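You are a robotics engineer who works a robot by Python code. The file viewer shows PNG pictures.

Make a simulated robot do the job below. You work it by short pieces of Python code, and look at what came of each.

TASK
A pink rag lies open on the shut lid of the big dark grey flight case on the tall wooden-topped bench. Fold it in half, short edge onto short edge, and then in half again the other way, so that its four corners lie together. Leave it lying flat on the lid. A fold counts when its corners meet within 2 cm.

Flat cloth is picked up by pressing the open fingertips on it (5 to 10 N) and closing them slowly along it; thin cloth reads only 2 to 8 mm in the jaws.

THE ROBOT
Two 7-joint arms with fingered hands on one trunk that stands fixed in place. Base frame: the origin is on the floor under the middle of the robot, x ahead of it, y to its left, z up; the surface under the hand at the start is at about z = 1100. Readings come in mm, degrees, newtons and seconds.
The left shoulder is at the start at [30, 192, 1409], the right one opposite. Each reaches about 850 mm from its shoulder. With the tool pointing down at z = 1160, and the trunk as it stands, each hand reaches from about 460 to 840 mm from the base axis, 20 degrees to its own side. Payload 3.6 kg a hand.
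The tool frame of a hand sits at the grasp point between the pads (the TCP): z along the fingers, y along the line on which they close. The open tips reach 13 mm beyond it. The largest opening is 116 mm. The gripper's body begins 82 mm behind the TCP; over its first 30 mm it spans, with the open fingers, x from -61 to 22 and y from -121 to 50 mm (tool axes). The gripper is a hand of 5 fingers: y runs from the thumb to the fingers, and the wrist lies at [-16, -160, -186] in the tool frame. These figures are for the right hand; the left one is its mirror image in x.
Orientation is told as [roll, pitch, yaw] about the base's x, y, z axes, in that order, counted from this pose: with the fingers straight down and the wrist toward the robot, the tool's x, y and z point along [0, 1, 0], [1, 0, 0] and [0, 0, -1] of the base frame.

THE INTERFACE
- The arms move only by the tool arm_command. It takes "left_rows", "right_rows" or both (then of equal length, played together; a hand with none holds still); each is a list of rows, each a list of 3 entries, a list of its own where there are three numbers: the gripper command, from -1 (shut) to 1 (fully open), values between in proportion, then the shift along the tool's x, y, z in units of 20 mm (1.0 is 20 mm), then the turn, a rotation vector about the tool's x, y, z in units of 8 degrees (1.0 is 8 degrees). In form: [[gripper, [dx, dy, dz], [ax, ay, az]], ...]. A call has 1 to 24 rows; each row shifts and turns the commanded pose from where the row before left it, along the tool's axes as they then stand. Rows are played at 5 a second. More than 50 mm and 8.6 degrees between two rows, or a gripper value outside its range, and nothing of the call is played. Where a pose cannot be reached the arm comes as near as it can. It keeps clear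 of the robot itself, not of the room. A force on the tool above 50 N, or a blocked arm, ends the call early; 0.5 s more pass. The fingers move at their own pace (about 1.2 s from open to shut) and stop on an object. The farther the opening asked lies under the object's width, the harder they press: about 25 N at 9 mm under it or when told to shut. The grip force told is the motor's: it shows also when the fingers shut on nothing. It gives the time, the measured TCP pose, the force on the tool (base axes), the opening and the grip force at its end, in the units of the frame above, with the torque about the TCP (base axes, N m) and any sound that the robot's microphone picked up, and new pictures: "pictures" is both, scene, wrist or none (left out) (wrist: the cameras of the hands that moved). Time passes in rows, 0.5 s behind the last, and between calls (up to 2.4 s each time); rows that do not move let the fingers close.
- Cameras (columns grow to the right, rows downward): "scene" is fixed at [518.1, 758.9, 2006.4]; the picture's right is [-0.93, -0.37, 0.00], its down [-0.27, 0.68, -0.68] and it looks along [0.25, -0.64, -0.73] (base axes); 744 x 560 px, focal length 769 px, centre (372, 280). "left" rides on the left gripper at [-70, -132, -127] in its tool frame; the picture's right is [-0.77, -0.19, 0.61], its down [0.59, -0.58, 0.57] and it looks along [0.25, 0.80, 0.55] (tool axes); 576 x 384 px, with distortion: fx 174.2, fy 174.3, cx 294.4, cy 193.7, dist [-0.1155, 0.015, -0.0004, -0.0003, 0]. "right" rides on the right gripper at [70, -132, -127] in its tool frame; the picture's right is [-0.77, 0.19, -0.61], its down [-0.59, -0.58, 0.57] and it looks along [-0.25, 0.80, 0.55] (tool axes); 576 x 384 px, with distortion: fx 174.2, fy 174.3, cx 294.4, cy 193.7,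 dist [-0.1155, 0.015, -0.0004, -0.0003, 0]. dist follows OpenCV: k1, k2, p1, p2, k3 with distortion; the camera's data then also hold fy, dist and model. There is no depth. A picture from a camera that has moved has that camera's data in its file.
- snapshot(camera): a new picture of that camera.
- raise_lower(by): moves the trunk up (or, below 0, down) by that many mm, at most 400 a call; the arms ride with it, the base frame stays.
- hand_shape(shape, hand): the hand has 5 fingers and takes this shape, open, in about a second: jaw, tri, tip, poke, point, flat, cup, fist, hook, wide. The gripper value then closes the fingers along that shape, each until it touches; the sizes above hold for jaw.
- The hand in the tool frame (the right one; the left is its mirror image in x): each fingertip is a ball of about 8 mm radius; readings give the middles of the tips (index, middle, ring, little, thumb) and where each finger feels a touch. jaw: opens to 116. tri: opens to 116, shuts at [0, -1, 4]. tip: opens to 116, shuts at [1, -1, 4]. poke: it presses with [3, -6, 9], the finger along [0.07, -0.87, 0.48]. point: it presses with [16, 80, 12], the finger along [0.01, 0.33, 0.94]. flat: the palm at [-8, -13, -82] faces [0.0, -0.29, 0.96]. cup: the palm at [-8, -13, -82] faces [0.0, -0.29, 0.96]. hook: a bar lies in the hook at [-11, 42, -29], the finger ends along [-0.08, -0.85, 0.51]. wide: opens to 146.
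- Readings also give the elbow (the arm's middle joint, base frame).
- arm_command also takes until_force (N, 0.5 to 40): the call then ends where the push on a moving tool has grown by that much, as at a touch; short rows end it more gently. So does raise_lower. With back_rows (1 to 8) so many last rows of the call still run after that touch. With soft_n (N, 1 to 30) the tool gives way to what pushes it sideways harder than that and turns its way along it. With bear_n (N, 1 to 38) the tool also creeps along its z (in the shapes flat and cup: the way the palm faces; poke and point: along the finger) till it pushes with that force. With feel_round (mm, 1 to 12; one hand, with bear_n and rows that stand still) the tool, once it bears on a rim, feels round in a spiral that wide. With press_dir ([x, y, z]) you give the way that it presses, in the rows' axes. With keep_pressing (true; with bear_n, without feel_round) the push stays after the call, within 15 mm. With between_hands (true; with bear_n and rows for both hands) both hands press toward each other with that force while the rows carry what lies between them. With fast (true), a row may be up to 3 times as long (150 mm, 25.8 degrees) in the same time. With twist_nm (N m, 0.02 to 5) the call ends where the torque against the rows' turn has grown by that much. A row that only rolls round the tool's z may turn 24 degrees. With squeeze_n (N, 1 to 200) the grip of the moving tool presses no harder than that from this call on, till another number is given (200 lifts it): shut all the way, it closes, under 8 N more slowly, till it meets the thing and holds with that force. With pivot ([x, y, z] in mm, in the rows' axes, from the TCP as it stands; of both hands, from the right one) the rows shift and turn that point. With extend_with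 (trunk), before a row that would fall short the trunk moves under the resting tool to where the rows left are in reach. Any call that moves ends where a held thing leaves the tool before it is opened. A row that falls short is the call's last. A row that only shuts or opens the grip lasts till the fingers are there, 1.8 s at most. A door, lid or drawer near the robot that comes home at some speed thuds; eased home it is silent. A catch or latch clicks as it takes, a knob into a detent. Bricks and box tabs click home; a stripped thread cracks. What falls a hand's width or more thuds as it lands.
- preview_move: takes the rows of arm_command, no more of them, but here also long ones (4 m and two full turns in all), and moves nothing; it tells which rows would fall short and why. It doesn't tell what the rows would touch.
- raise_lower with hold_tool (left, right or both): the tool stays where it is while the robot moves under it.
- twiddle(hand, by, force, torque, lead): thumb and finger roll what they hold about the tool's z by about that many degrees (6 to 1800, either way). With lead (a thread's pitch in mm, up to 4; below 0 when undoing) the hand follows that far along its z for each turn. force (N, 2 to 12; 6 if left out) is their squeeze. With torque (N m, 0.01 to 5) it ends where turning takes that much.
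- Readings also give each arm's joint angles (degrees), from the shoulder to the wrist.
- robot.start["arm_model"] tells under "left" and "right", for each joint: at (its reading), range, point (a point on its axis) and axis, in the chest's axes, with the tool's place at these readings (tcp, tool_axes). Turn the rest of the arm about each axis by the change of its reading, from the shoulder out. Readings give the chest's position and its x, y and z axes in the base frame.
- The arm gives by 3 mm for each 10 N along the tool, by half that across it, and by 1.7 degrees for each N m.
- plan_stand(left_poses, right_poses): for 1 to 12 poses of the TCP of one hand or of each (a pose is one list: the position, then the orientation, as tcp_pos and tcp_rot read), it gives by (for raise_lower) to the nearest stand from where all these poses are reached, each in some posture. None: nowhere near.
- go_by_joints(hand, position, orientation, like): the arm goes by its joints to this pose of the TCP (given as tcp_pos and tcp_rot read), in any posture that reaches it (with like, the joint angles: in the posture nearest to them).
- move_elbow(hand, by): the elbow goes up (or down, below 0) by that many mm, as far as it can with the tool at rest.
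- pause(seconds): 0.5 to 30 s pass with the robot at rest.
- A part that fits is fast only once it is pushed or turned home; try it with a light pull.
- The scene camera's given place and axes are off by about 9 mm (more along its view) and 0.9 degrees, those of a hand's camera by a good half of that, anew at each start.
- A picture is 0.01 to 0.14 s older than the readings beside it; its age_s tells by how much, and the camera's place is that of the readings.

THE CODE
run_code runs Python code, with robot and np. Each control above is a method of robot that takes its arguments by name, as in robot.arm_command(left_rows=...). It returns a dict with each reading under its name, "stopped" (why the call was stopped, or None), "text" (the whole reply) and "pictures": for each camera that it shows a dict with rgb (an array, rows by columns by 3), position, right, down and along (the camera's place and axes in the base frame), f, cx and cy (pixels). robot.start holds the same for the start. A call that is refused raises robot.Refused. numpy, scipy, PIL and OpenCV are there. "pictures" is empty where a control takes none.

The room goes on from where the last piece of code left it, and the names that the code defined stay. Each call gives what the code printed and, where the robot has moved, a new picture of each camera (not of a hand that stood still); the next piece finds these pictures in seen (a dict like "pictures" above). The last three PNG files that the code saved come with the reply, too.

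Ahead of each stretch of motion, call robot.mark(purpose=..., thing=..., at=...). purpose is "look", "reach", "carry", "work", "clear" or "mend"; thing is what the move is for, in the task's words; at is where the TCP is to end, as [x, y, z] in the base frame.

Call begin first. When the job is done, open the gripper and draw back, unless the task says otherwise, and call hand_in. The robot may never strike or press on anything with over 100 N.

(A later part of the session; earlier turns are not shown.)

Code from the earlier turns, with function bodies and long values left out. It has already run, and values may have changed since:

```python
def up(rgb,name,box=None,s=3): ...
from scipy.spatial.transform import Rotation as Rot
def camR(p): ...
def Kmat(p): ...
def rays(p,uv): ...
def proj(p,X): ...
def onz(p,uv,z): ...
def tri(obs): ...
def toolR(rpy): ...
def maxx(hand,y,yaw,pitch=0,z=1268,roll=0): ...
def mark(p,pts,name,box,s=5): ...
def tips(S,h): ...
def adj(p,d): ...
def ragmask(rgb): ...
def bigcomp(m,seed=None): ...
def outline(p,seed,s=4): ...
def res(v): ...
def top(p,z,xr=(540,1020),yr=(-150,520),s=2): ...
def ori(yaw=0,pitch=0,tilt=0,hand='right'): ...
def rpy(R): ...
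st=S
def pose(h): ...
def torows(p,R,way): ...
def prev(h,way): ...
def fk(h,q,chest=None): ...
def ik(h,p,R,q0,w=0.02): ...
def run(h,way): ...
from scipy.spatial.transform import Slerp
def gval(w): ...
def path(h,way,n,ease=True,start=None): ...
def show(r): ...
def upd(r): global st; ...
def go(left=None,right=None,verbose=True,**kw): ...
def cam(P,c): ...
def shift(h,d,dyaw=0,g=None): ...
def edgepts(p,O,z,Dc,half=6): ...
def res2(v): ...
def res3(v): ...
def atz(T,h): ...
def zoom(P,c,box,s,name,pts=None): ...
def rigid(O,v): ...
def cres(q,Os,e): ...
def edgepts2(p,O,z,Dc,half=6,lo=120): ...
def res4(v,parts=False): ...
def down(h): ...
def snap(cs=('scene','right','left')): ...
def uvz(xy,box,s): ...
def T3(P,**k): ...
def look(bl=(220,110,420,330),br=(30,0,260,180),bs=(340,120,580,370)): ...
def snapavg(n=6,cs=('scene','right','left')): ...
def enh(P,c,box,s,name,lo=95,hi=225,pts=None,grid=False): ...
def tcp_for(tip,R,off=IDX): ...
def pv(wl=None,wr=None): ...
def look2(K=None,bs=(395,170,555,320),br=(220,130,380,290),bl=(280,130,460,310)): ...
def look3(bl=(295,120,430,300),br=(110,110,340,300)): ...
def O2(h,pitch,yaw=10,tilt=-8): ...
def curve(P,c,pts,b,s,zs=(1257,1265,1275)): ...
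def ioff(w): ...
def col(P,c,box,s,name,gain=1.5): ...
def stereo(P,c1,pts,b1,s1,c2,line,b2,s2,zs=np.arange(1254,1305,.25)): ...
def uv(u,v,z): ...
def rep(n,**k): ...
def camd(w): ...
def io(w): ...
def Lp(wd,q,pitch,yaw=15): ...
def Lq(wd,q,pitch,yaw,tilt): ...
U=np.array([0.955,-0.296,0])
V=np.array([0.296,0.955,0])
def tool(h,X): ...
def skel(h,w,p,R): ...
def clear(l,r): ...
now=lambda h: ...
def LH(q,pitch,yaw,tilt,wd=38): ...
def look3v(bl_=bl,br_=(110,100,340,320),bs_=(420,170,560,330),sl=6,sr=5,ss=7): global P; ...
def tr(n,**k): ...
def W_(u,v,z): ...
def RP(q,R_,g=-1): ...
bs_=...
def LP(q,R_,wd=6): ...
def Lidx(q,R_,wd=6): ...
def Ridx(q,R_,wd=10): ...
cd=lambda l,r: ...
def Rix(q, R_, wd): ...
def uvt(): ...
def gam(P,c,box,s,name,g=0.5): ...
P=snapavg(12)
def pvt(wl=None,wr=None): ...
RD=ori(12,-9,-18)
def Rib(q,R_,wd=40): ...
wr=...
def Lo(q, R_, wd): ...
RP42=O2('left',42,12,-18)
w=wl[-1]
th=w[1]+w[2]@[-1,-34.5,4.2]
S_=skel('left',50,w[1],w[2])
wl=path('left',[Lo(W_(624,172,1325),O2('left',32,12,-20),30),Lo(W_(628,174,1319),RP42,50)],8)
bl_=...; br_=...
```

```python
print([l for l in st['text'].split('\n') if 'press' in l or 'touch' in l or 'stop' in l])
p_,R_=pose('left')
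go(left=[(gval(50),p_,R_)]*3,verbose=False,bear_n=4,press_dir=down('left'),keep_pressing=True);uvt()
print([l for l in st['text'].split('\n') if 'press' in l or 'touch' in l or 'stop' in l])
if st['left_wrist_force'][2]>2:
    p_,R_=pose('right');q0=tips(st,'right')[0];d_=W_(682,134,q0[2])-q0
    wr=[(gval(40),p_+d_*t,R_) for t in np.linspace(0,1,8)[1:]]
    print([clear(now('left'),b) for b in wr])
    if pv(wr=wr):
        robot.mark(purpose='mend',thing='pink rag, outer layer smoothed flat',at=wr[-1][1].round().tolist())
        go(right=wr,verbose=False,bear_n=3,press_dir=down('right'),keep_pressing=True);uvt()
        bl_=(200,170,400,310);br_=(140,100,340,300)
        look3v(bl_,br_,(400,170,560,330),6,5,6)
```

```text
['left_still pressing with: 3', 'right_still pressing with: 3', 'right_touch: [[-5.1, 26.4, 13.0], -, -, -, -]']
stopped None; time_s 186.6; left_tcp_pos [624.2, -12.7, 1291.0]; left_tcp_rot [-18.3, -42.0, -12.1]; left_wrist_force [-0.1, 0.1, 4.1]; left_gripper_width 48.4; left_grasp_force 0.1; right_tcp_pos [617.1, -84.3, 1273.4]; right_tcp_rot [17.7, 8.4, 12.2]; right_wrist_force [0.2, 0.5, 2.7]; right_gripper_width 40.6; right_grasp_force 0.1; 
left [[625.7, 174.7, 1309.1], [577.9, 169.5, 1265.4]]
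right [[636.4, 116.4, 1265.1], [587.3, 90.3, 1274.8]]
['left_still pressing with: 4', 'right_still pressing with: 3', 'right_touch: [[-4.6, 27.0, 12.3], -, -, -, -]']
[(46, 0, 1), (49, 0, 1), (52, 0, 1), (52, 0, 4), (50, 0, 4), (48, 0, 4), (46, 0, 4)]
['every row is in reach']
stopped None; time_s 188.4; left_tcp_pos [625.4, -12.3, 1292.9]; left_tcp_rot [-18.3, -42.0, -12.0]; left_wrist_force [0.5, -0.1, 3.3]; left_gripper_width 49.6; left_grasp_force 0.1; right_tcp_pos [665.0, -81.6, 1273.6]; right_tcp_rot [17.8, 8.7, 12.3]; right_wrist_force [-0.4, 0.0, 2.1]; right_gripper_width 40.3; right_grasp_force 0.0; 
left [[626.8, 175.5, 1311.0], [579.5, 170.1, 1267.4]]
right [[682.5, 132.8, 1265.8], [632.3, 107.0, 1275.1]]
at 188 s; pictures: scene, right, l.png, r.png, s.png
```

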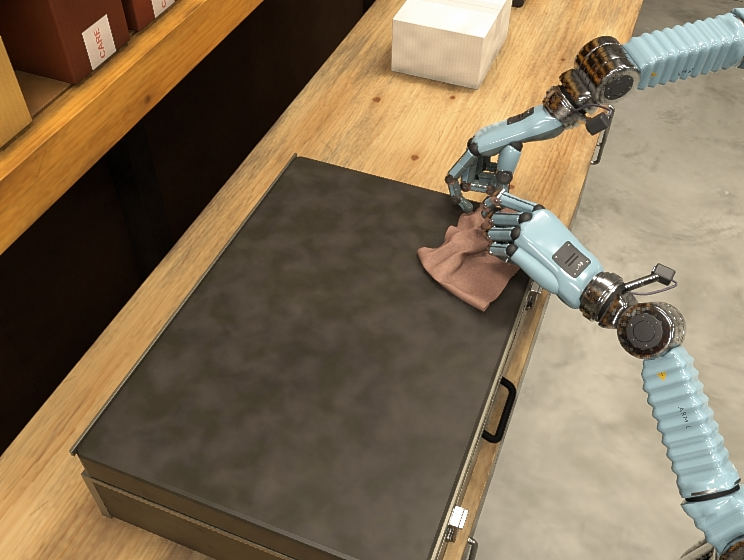

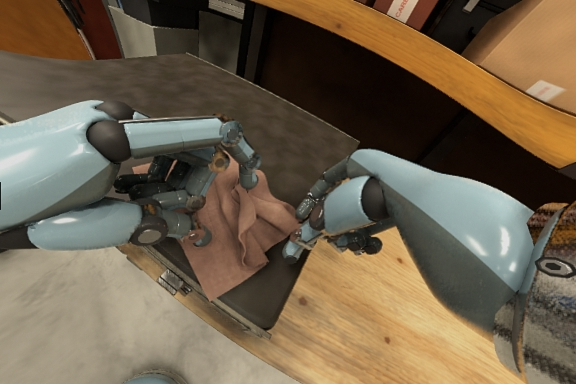

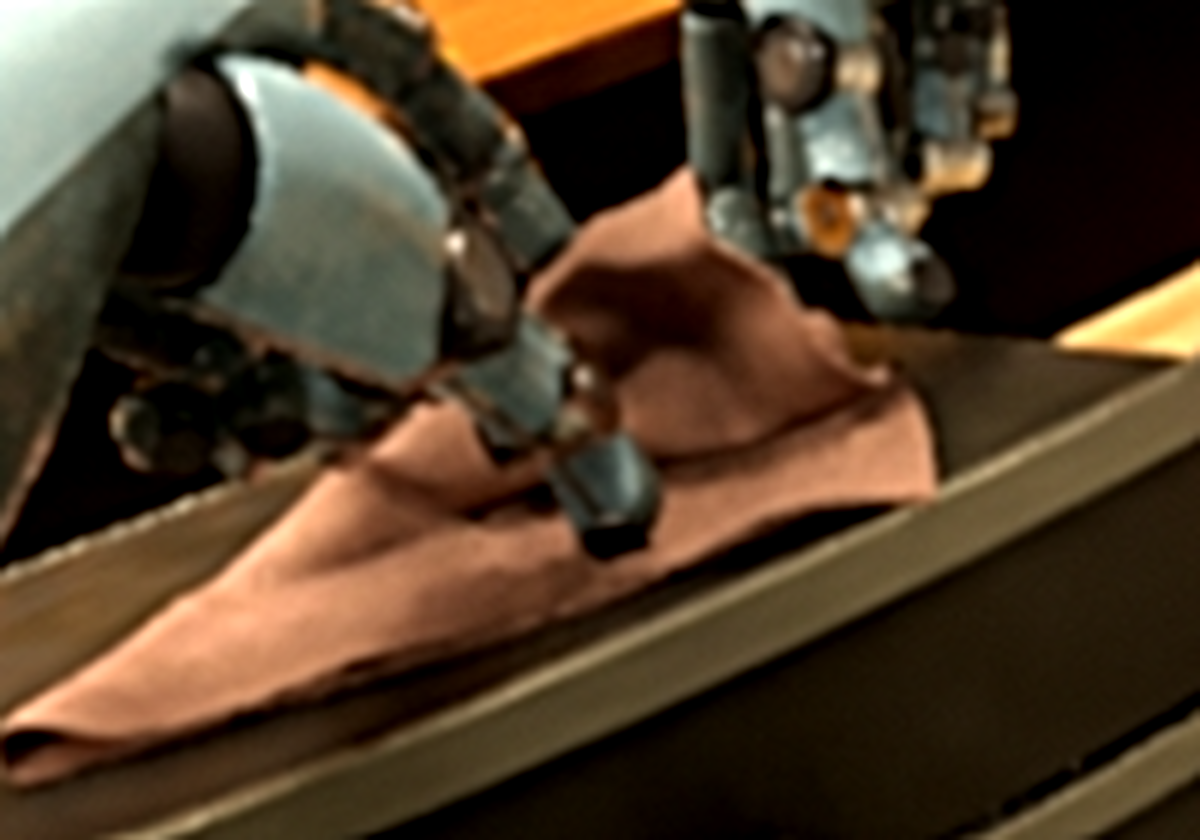

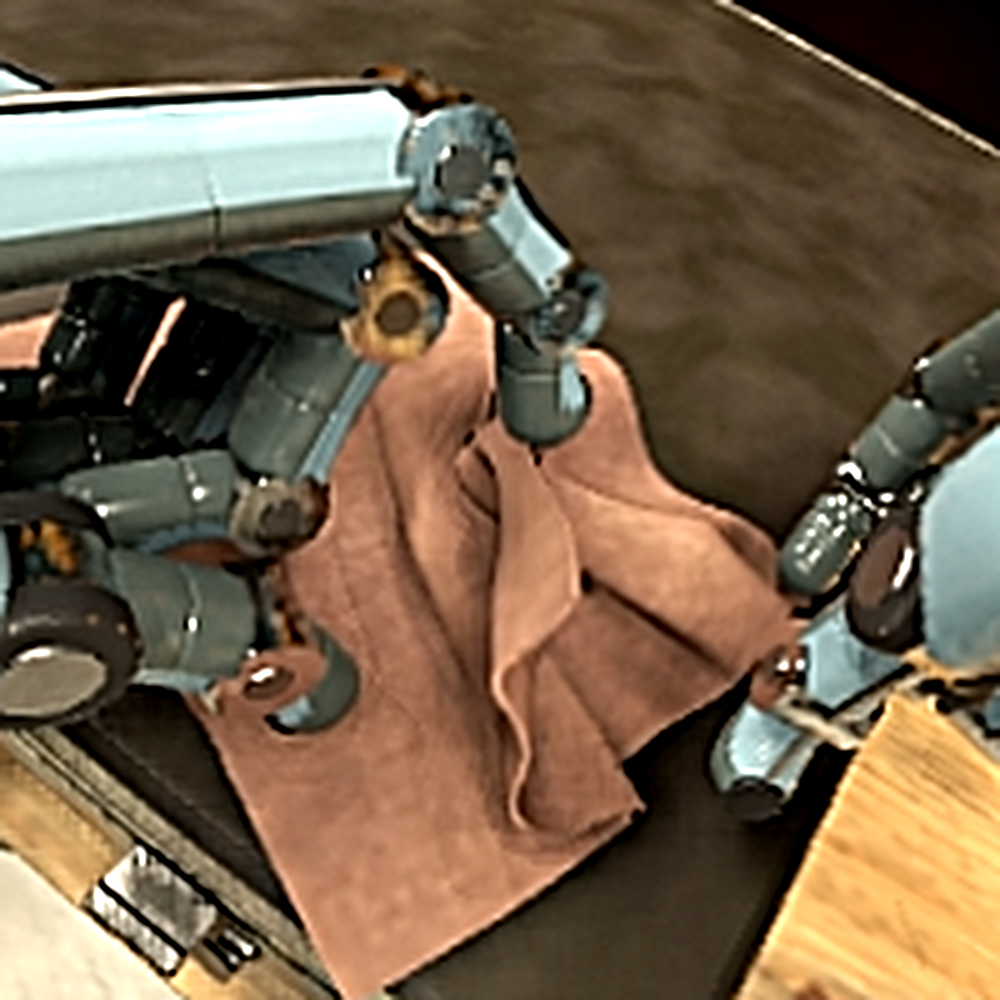

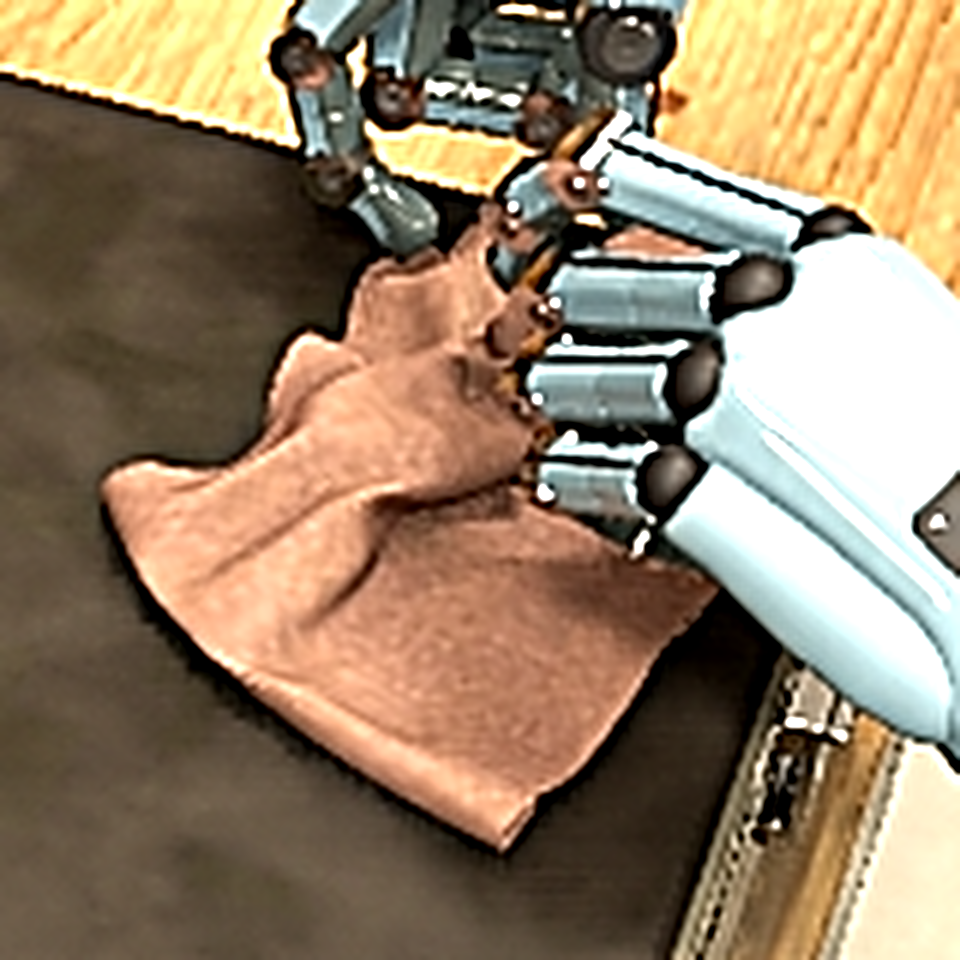

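```python
br2=(235,170,325,280);col(P,'right',br2,10,'/tmp/r.png',gain=1.7)
bs2=(435,185,505,245);col(P,'scene',bs2,15,'/tmp/s.png',gain=1.5)
print([l for l in st['text'].split('\n') if 'press' in l or 'touch' in l or 'stop' in l])
```

```text
['left_still pressing with: 4', 'right_still pressing with: 3', 'right_touch: [[-5.0, 26.6, 12.8], -, -, -, -]']
at 188 s; pictures: r.png, s.png
```

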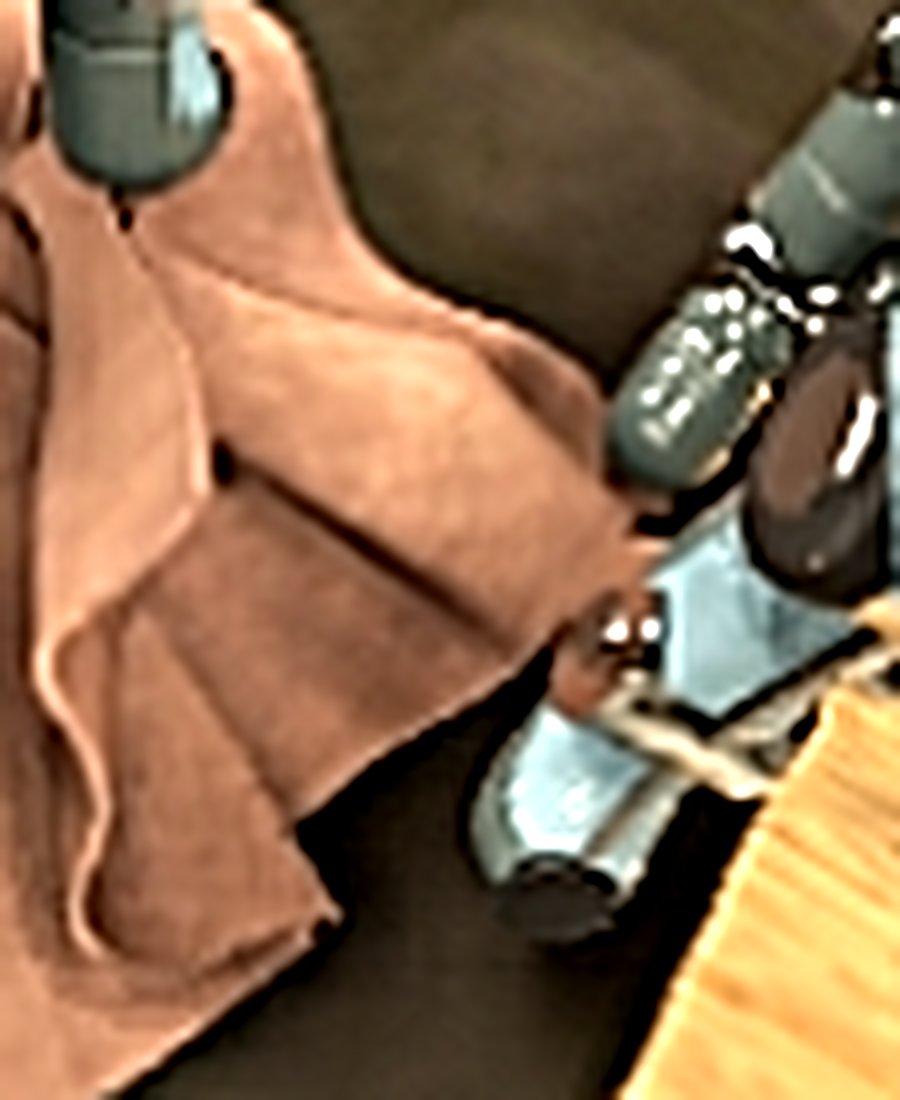

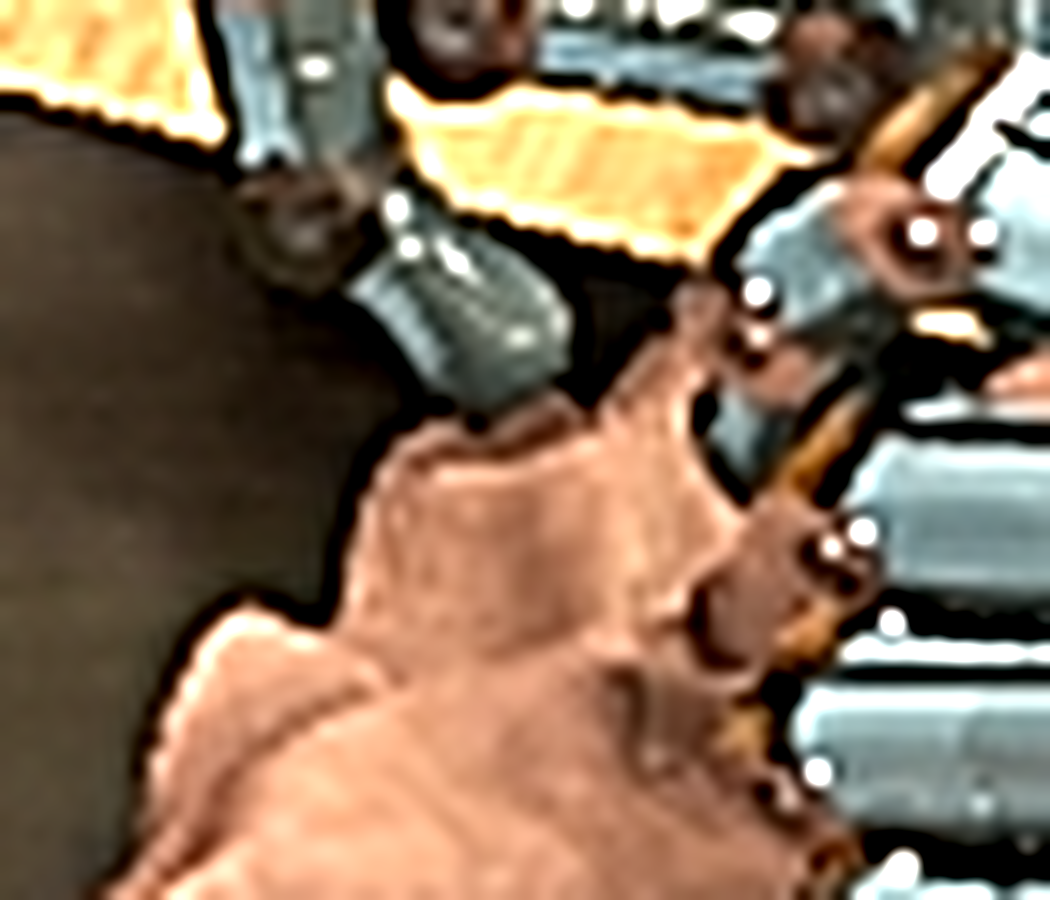

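```python
p_,R_=pose('right');q0=tips(st,'right')[0];d_=W_(698,124,q0[2])-q0
wr=[(gval(40),p_+d_*t,R_) for t in np.linspace(0,1,5)[1:]]
if pv(wr=wr):
    robot.mark(purpose='mend',thing='pink rag, outer layer smoothed flat',at=wr[-1][1].round().tolist())
    go(right=wr,verbose=False,bear_n=3,press_dir=down('right'),keep_pressing=True);uvt()
    bl_=(200,170,400,310);br_=(170,130,330,320)
    look3v(bl_,br_,(400,170,560,330),6,6,6)
```

```text
['every row is in reach']
stopped None; time_s 189.8; left_tcp_pos [624.9, -12.2, 1292.6]; left_tcp_rot [-18.3, -41.9, -12.1]; left_wrist_force [-0.3, -0.2, 3.2]; left_gripper_width 48.4; left_grasp_force 0.0; right_tcp_pos [677.1, -94.2, 1274.1]; right_tcp_rot [17.7, 8.5, 12.3]; right_wrist_force [-0.7, 0.0, 3.2]; right_gripper_width 39.8; right_grasp_force 0.0; 
left [[626.3, 175.4, 1310.7], [579.0, 169.5, 1266.5]]
right [[697.4, 124.9, 1265.3], [647.6, 98.6, 1275.5]]
at 190 s; pictures: scene, right, l.png, r.png, s.png
```

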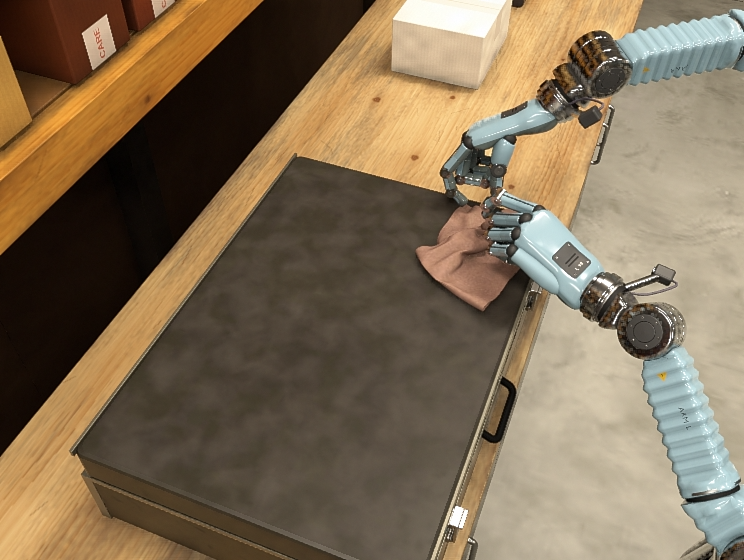

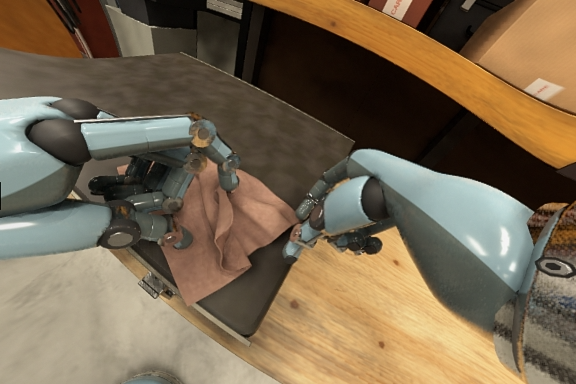

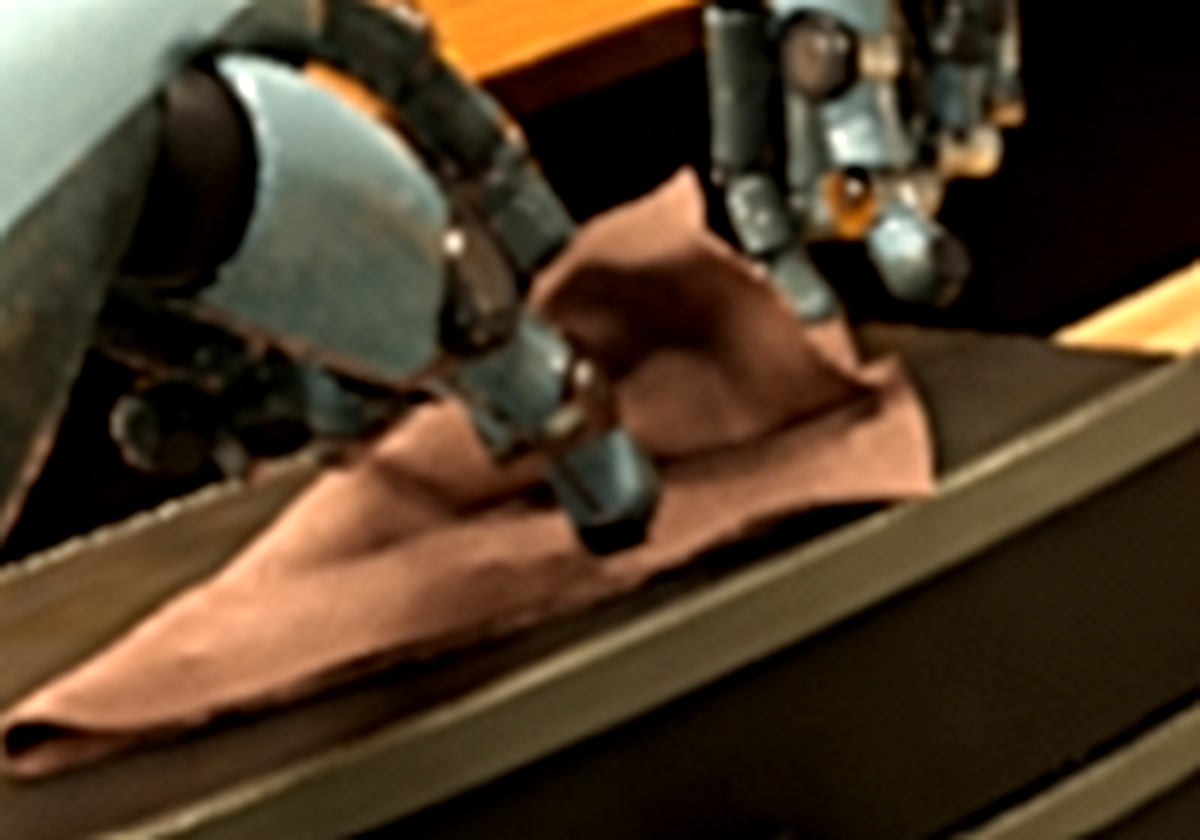

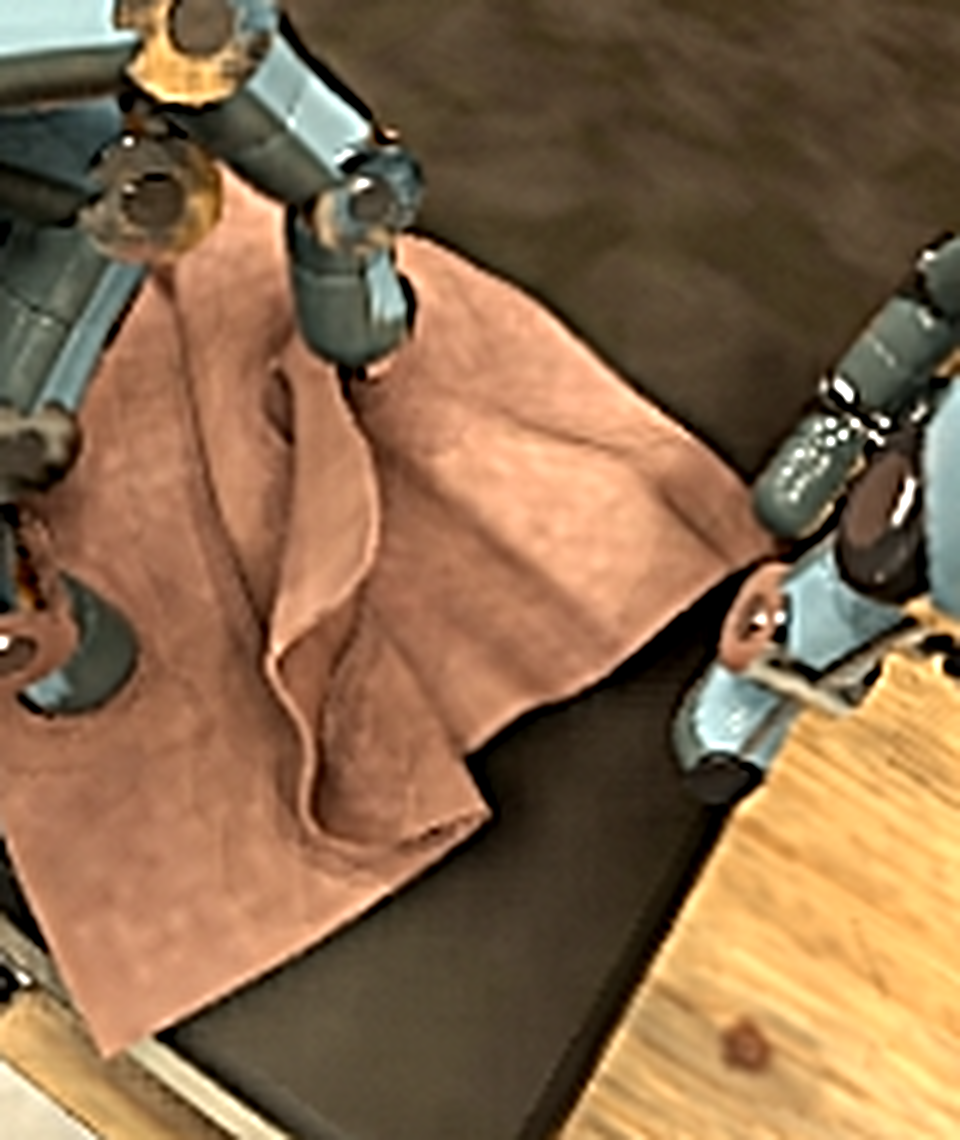

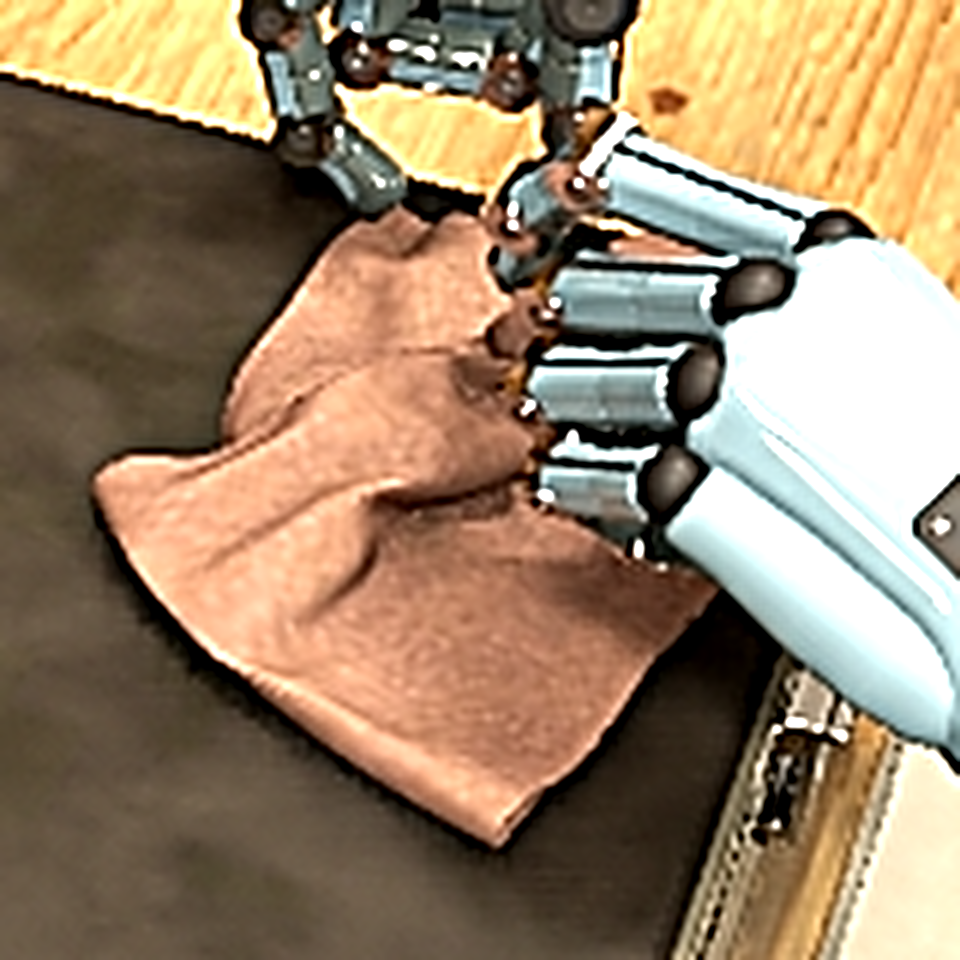

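```python
def uvon(c,xy,b,s,z): x=onz(cam(P,c),uvz(xy,b,s),z)[0];return (round(float(x@U),1),round(float(x@V),1))
for xy in [(468,752),(560,700),(620,660),(730,570),(775,553),(745,487),(640,395),(520,290),(410,235)]: print('outer',xy,[uvon('right',xy,br_,6,z) for z in (1257,1263,1269)])
tr('inner near',right=((108,1055),br_,6),left=((935,497),bl_,6))
tr('inner fold',right=((490,815),br_,6),left=((895,358),bl_,6))
tr('inner far',right=((378,540),br_,6),left=((690,168),bl_,6))
bs6=(400,170,560,330)
for xy in [(500,845),(95,480),(125,455),(225,440),(235,385),(350,220),(400,208),(440,222),(470,212)]: print('scene',xy,[uvon('scene',xy,bs6,6,z) for z in (1257,1263,1275,1290)])
```

```text
outer (468, 752) [(618.4, 125.3), (616.5, 124.0), (614.7, 122.6)]
outer (560, 700) [(636.1, 123.3), (633.7, 122.0), (631.2, 120.7)]
outer (620, 660) [(649.5, 122.6), (646.5, 121.4), (643.6, 120.1)]
outer (730, 570) [(679.7, 123.9), (675.7, 122.6), (671.7, 121.2)]
outer (775, 553) [(690.3, 121.2), (686.0, 119.9), (681.6, 118.7)]
outer (745, 487) [(696.5, 136.1), (691.9, 134.4), (687.3, 132.6)]
outer (640, 395) [(693.2, 166.3), (688.8, 163.5), (684.3, 160.7)]
outer (520, 290) [(689.1, 203.4), (684.8, 199.3), (680.5, 195.1)]
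outer (410, 235) [(677.2, 229.0), (673.4, 223.9), (669.5, 218.9)]
inner near [ 565.8  -49.7 1255.9] 0.4 u,v 555.0 120.0
inner fold [ 619.5  -72.5 1263.7] 0.2 u,v 613.1 114.1
inner far [ 621.8  -48.  1313.8] 1.4 u,v 608.0 138.2
scene (500, 845) [(555.6, 284.5), (553.3, 289.3), (548.6, 298.8), (542.8, 310.8)]
scene (95, 480) [(692.9, 249.5), (689.5, 254.6), (682.7, 264.7), (674.2, 277.3)]
scene (125, 455) [(692.5, 238.2), (689.1, 243.3), (682.3, 253.6), (673.8, 266.4)]
scene (225, 440) [(677.0, 218.9), (673.8, 224.2), (667.2, 234.8), (659.0, 248.0)]
scene (235, 385) [(686.3, 201.8), (682.9, 207.3), (676.2, 218.1), (667.9, 231.7)]
scene (350, 220) [(698.9, 134.6), (695.5, 140.6), (688.6, 152.5), (679.9, 167.3)]
scene (400, 208) [(691.8, 122.9), (688.4, 128.9), (681.6, 141.0), (673.1, 156.1)]
scene (440, 222) [(681.0, 120.9), (677.7, 127.0), (671.1, 139.1), (662.8, 154.2)]
scene (470, 212) [(677.3, 113.0), (674.0, 119.1), (667.5, 131.3), (659.3, 146.6)]
at 190 s; pictures: none, as the robot has not moved
```

```python
print(st['left_fingertips'])
def Lt(q,R_,wd): # left thumb ball at q
    return (gval(wd),np.array(q,float)-R_@np.array([-0.7,-(wd/2+8.3),4.2]),R_)
p_,R_=pose('right')
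wr=path('right',[(gval(40),p_+[0,-3,14],R_),(gval(36),p_+[-12,-26,34],ori(16,0,-18))],5)
th=tips(st,'left')[4]
R1_=O2('left',15,21,-14);Ra=pose('left')[1]
sl=Slerp([0,1],Rot.from_matrix([Ra,R1_]))
ts=np.linspace(0,1,12)[1:];ts=0.5*ts+0.5*(3*ts**2-2*ts**3)
wl=[Lt(th,sl(t).as_matrix(),49+(92-49)*t) for t in ts]
print('first step',wl[0][1]-pose('left')[0]);print([clear(a,wr[-1]) for a in wl])
for w in wl[::2]:
    ix=w[1]+w[2]@[0.3,(w[0]+1)*29+7,3.3];print(round(ix@U),round(ix@V),round(ix[2]))
if pv(wr=wr):
    robot.mark(purpose='clear',thing='pink rag, outer corner',at=wr[-1][1].round().tolist())
    go(right=wr,verbose=False)
    if pv(wl):
        robot.mark(purpose='mend',thing='pink rag, inner layer spread flat',at=wl[-1][1].round().tolist())
        pd=(sl(0.5).as_matrix().T@[0,0,-1.]).tolist()
        go(left=wl,verbose=False,bear_n=4,press_dir=pd,keep_pressing=True);uvt()
        bl_=(200,150,400,330);br_=(150,130,340,330)
        look3v(bl_,br_,bs6,6,5,6)
```

```text
[[1.0, 31.4, 3.8], [10.4, -19.8, -41.0], [25.0, -26.7, -49.7], [35.9, -28.9, -59.7], [-0.2, -33.6, 5.3]]
first step [ 1.7 -0.5 -1.2]
[(78, 0, 0), (75, 0, 0), (71, 0, 0), (67, 0, 0), (63, 0, 0), (58, 0, 0), (54, 0, 0), (50, 0, 1), (47, 0, 1), (44, 0, 1), (42, 0, 1)]
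629 175 1310
639 173 1310
651 171 1309
664 169 1305
675 166 1300
682 164 1295
['every row is in reach']
stopped None; time_s 191.9; left_tcp_pos [625.9, -11.5, 1291.6]; left_tcp_rot [-18.3, -41.9, -12.1]; left_wrist_force [0.3, 0.7, 6.0]; left_gripper_width 49.6; left_grasp_force 0.0; right_tcp_pos [664.9, -118.4, 1306.5]; right_tcp_rot [18.0, 0.3, 15.7]; right_wrist_force [-0.6, -0.4, -0.2]; right_gripper_width 36.5; right_grasp_force 0.2; 
['every row is in reach']
stopped None; time_s 194.6; left_tcp_pos [651.9, -26.5, 1284.3]; left_tcp_rot [-13.5, -14.8, -21.0]; left_wrist_force [0.6, 0.6, 0.3]; left_gripper_width 92.1; left_grasp_force 5.6; right_tcp_pos [666.4, -120.0, 1307.3]; right_tcp_rot [18.0, 0.3, 15.6]; right_wrist_force [-0.3, 0.4, 0.5]; right_gripper_width 36.5; right_grasp_force 0.0; 
left [[681.4, 163.0, 1292.3], [577.2, 169.8, 1266.7]]
right [[692.3, 98.0, 1302.5], [648.3, 70.0, 1303.6]]
at 195 s; pictures: scene, right, left, l.png, r.png, s.png
```

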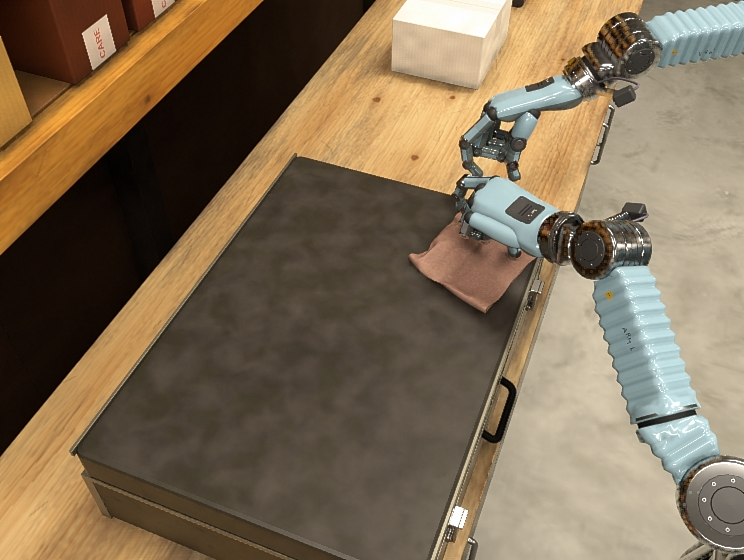

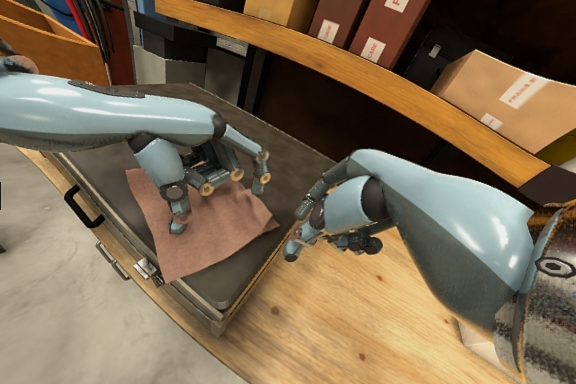

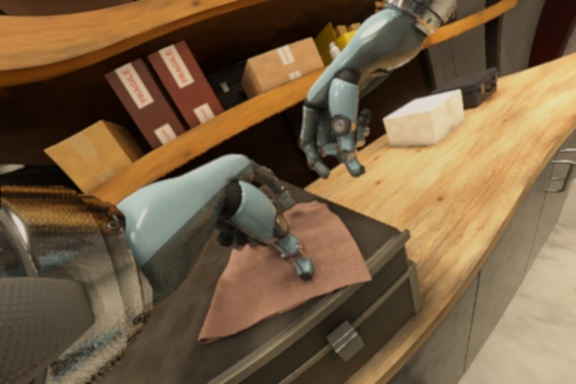

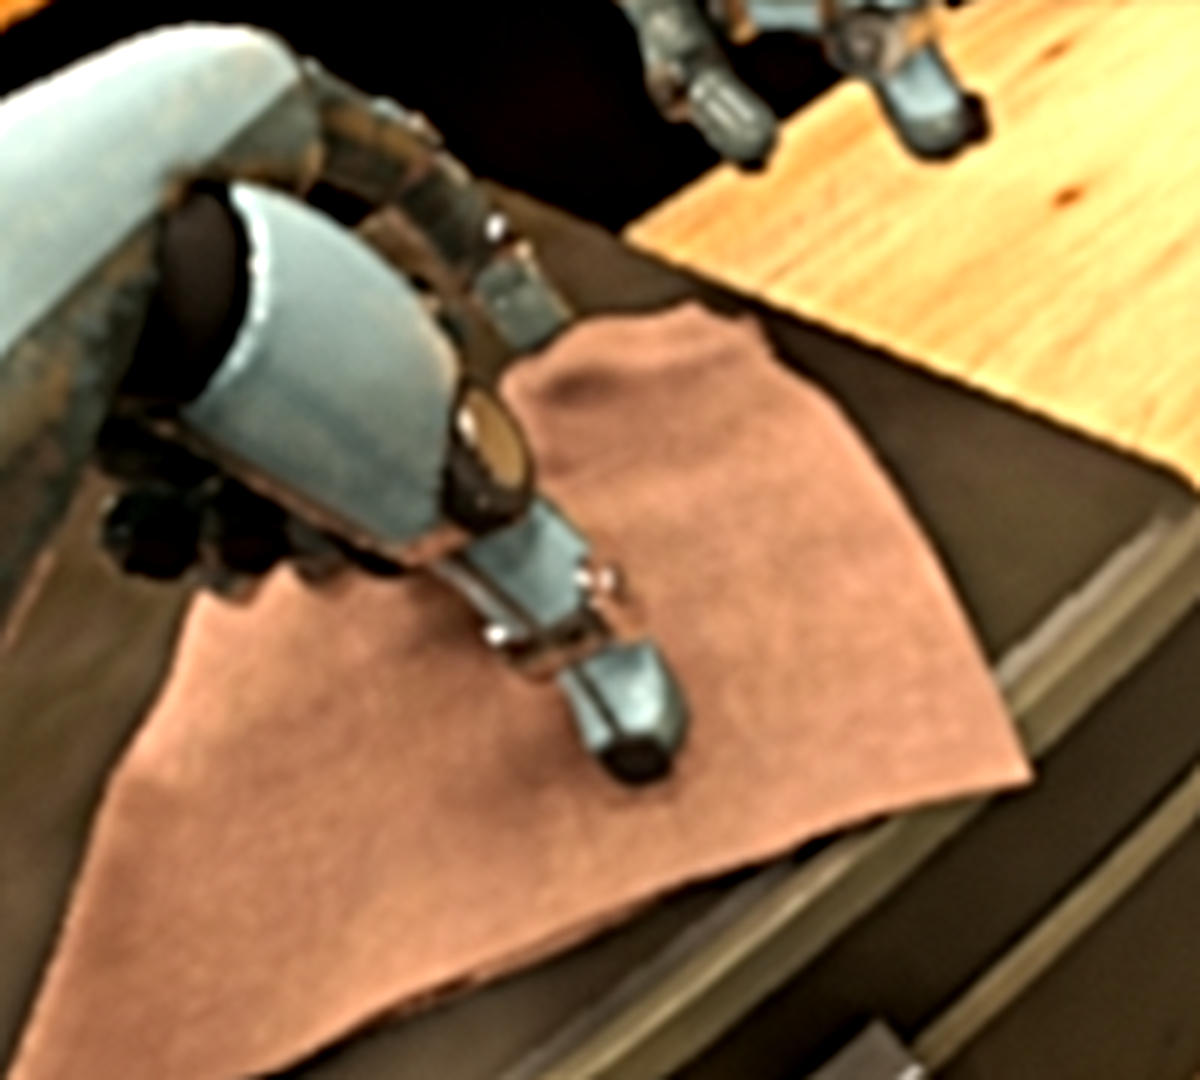

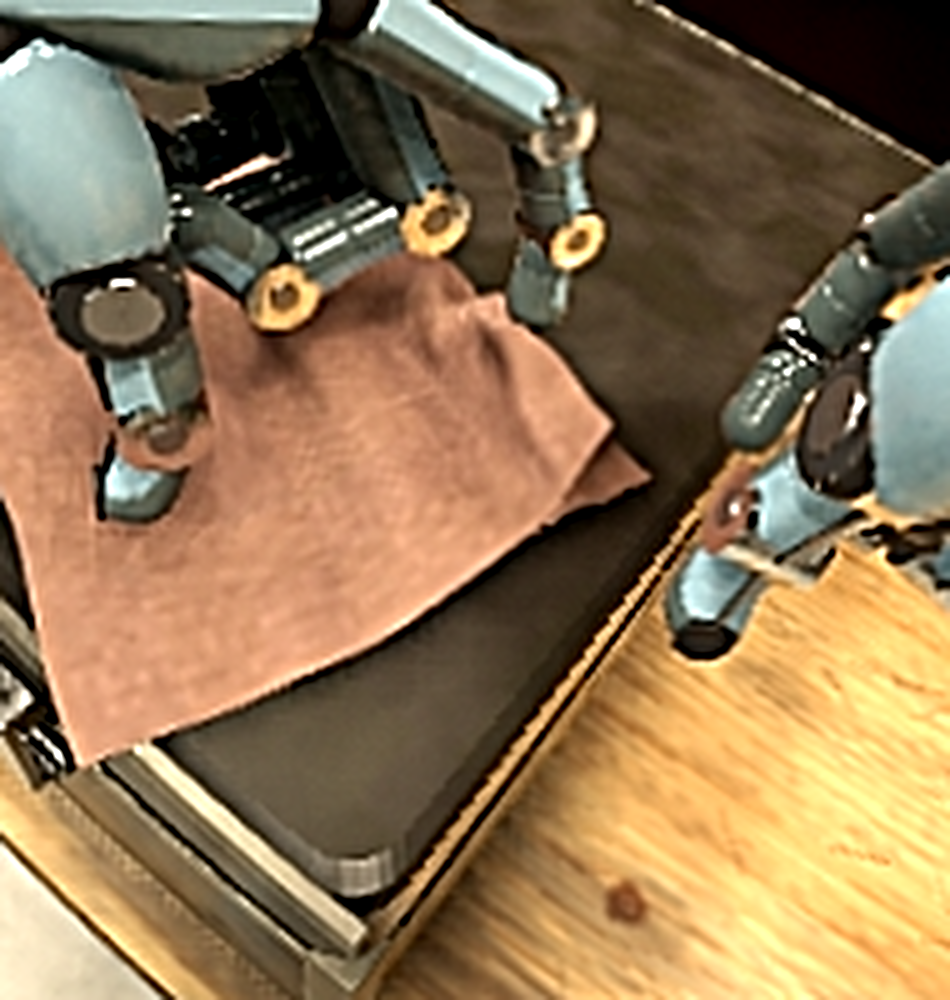

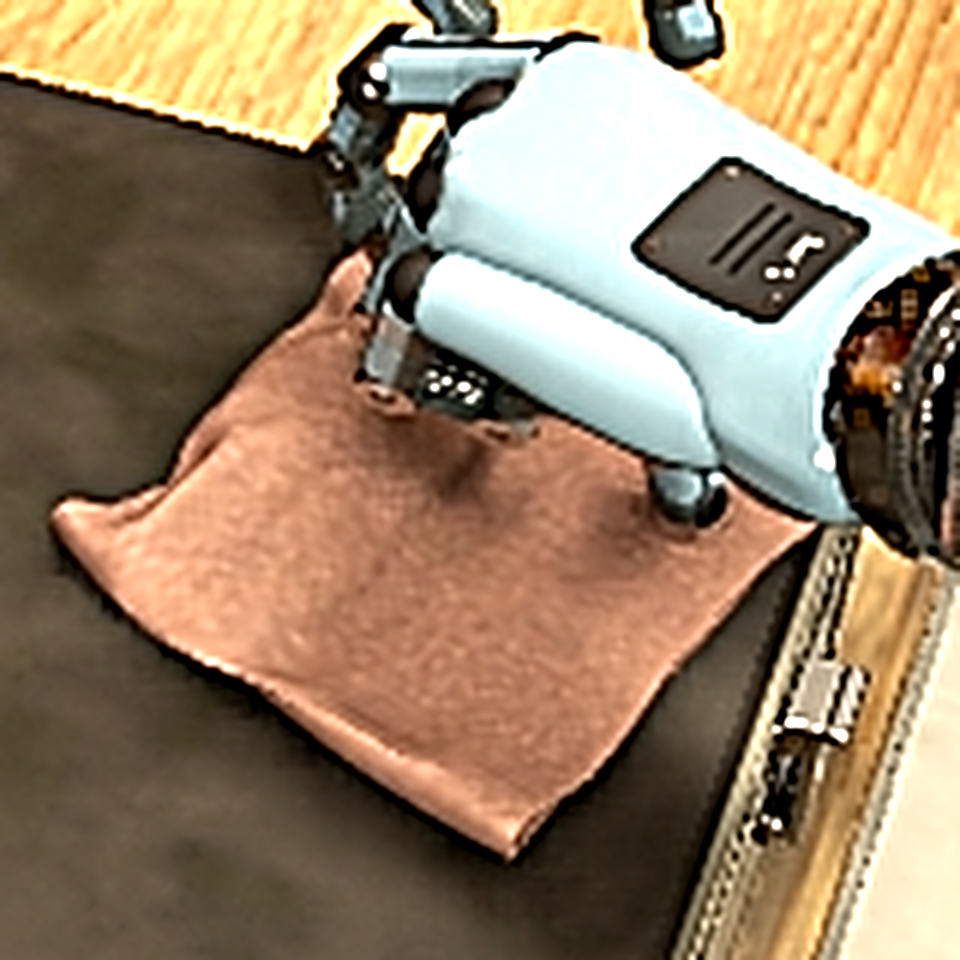

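```python
print(st['text'])
tr('inner far',right=((612,427),br_,5),left=((695,303),bl_,6))
tr('outer far',right=((652,478),br_,5),left=((757,318),bl_,6))
tr('inner near',right=((80,768),br_,5),left=((1033,778),bl_,6))
tr('handle',right=((520,322),br_,5),left=((545,345),bl_,6))
for xy in [(510,858),(50,520),(160,488),(235,380),(320,300)]: print('scene',xy,[uvon('scene',xy,bs6,6,z) for z in (1257,1263,1275)])
col(P,'right',(230,160,290,235),14,'/tmp/r.png',gain=1.5)
```

```text
time_s: 194.6
left_tcp_pos: [651.9, -26.5, 1284.3]
left_tcp_rot: [-13.5, -14.8, -21.0]
left_wrist_force: [0.6, 0.6, 0.3]
left_still pressing with: 4
left_moment: [0.01, 0.07, -0.01]
left_gripper_width: 92.1
left_grasp_force: 5.6
left_shape: tip
left_fingertips: [[0.0, 51.5, 5.5], [9.3, -21.1, -43.9], [26.3, -27.0, -51.2], [37.2, -29.4, -60.5], [-0.5, -56.0, 3.6]]
left_joint angles: [57.4, 33.0, -34.6, 93.2, 39.3, -56.4, 39.1]
left_elbow: [311.0, 299.4, 1297.8]
right_tcp_pos: [666.4, -120.0, 1307.3]
right_tcp_rot: [18.0, 0.3, 15.6]
right_wrist_force: [-0.3, 0.4, 0.5]
right_moment: [0.02, 0.0, 0.01]
right_gripper_width: 36.5
right_grasp_force: 0.0
right_shape: tip
right_fingertips: [[0.3, 25.5, 5.0], [-10.1, -19.6, -40.6], [-26.5, -27.4, -50.6], [-37.6, -29.4, -59.5], [0.9, -26.7, 4.3]]
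right_joint angles: [87.6, 62.2, -78.7, 80.8, -85.8, 38.9, -148.2]
right_elbow: [283.1, -381.6, 1480.8]
left joints allow a turn about the tool's z of: [20.0, -70.0]
trunk travel left (down, up): [-602.0, 160.0]
chest position: [1.8, -1.0, 1409.5]
chest axes: [[1.0, 0.0001, -0.0076], [-0.0001, 1.0, 0.0001], [0.0076, -0.0001, 1.0]]
inner far [ 686.7  -79.3 1276.6] 0.2 u,v 679.3 127.5
outer far [ 692.9  -93.9 1260.4] 0.9 u,v 689.5 115.4
inner near [ 559.7  -46.9 1256.5] 0.6 u,v 548.4 120.9
handle [ 689.6  -44.2 1287.8] 0.3 u,v 671.6 161.9
scene (510, 858) [(551.8, 286.3), (549.5, 291.0), (544.9, 300.6)]
scene (50, 520) [(693.1, 266.9), (689.7, 271.8), (682.9, 281.7)]
scene (160, 488) [(679.4, 241.9), (676.1, 247.0), (669.5, 257.2)]
scene (235, 380) [(687.3, 200.4), (683.9, 205.8), (677.2, 216.7)]
scene (320, 300) [(687.8, 163.8), (684.4, 169.5), (677.7, 180.9)]
at 195 s; pictures: r.png
```

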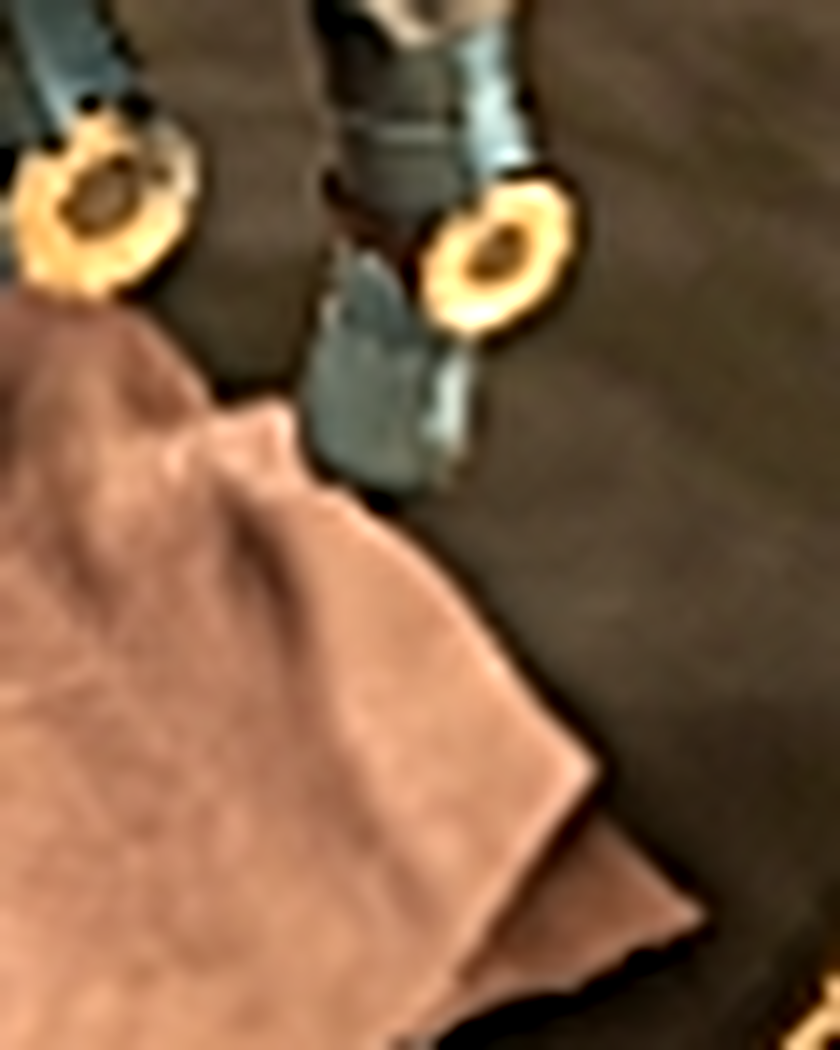

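```python
RL3=O2('left',9,17,-12)
i0=tips(st,'left')[0]
wl=path('left',[Lo(i0+[0,-1,5],O2('left',12,21,-14),88),Lo(W_(690,152,1289),O2('left',10,19,-13),62),Lo(W_(694,146,1281),RL3,40)],8)
for w in wl:
    t_=w[1]+w[2]@[-0.7,-((w[0]+1)*29+8.3),4.2];print(round(t_@U),round(t_@V),round(t_[2]),clear(w,now('right')),end='; ')
if pv(wl):
    robot.mark(purpose='mend',thing='pink rag, inner far corner onto the outer one',at=wl[-1][1].round().tolist())
    go(left=wl,verbose=False);uvt()
    bl_=(200,180,400,360);br_=(150,130,340,330)
    look3v(bl_,br_,bs6,6,5,6)
```

```text
579 169 1270 (42, 0, 1); 580 168 1274 (41, 0, 1); 584 166 1276 (40, 1, 1); 596 161 1276 (35, 1, 1); 610 155 1275 (29, 1, 1); 622 150 1274 (26, 1, 1); 632 147 1273 (24, 1, 1); 639 145 1272 (23, 1, 1); ['every row is in reach']
stopped None; time_s 196.9; left_tcp_pos [681.7, -57.6, 1276.5]; left_tcp_rot [-12.2, -9.1, -16.7]; left_wrist_force [-0.4, 0.3, -0.2]; left_gripper_width 45.4; left_grasp_force 0.0; right_tcp_pos [666.6, -119.9, 1307.2]; right_tcp_rot [18.0, 0.3, 15.6]; right_wrist_force [-0.7, 0.3, 1.6]; right_gripper_width 36.5; right_grasp_force 0.1; 
left [[696.1, 145.8, 1276.4], [636.3, 145.5, 1266.3]]
right [[692.5, 98.2, 1302.4], [648.5, 70.2, 1303.5]]
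at 197 s; pictures: scene, left, l.png, r.png, s.png
```

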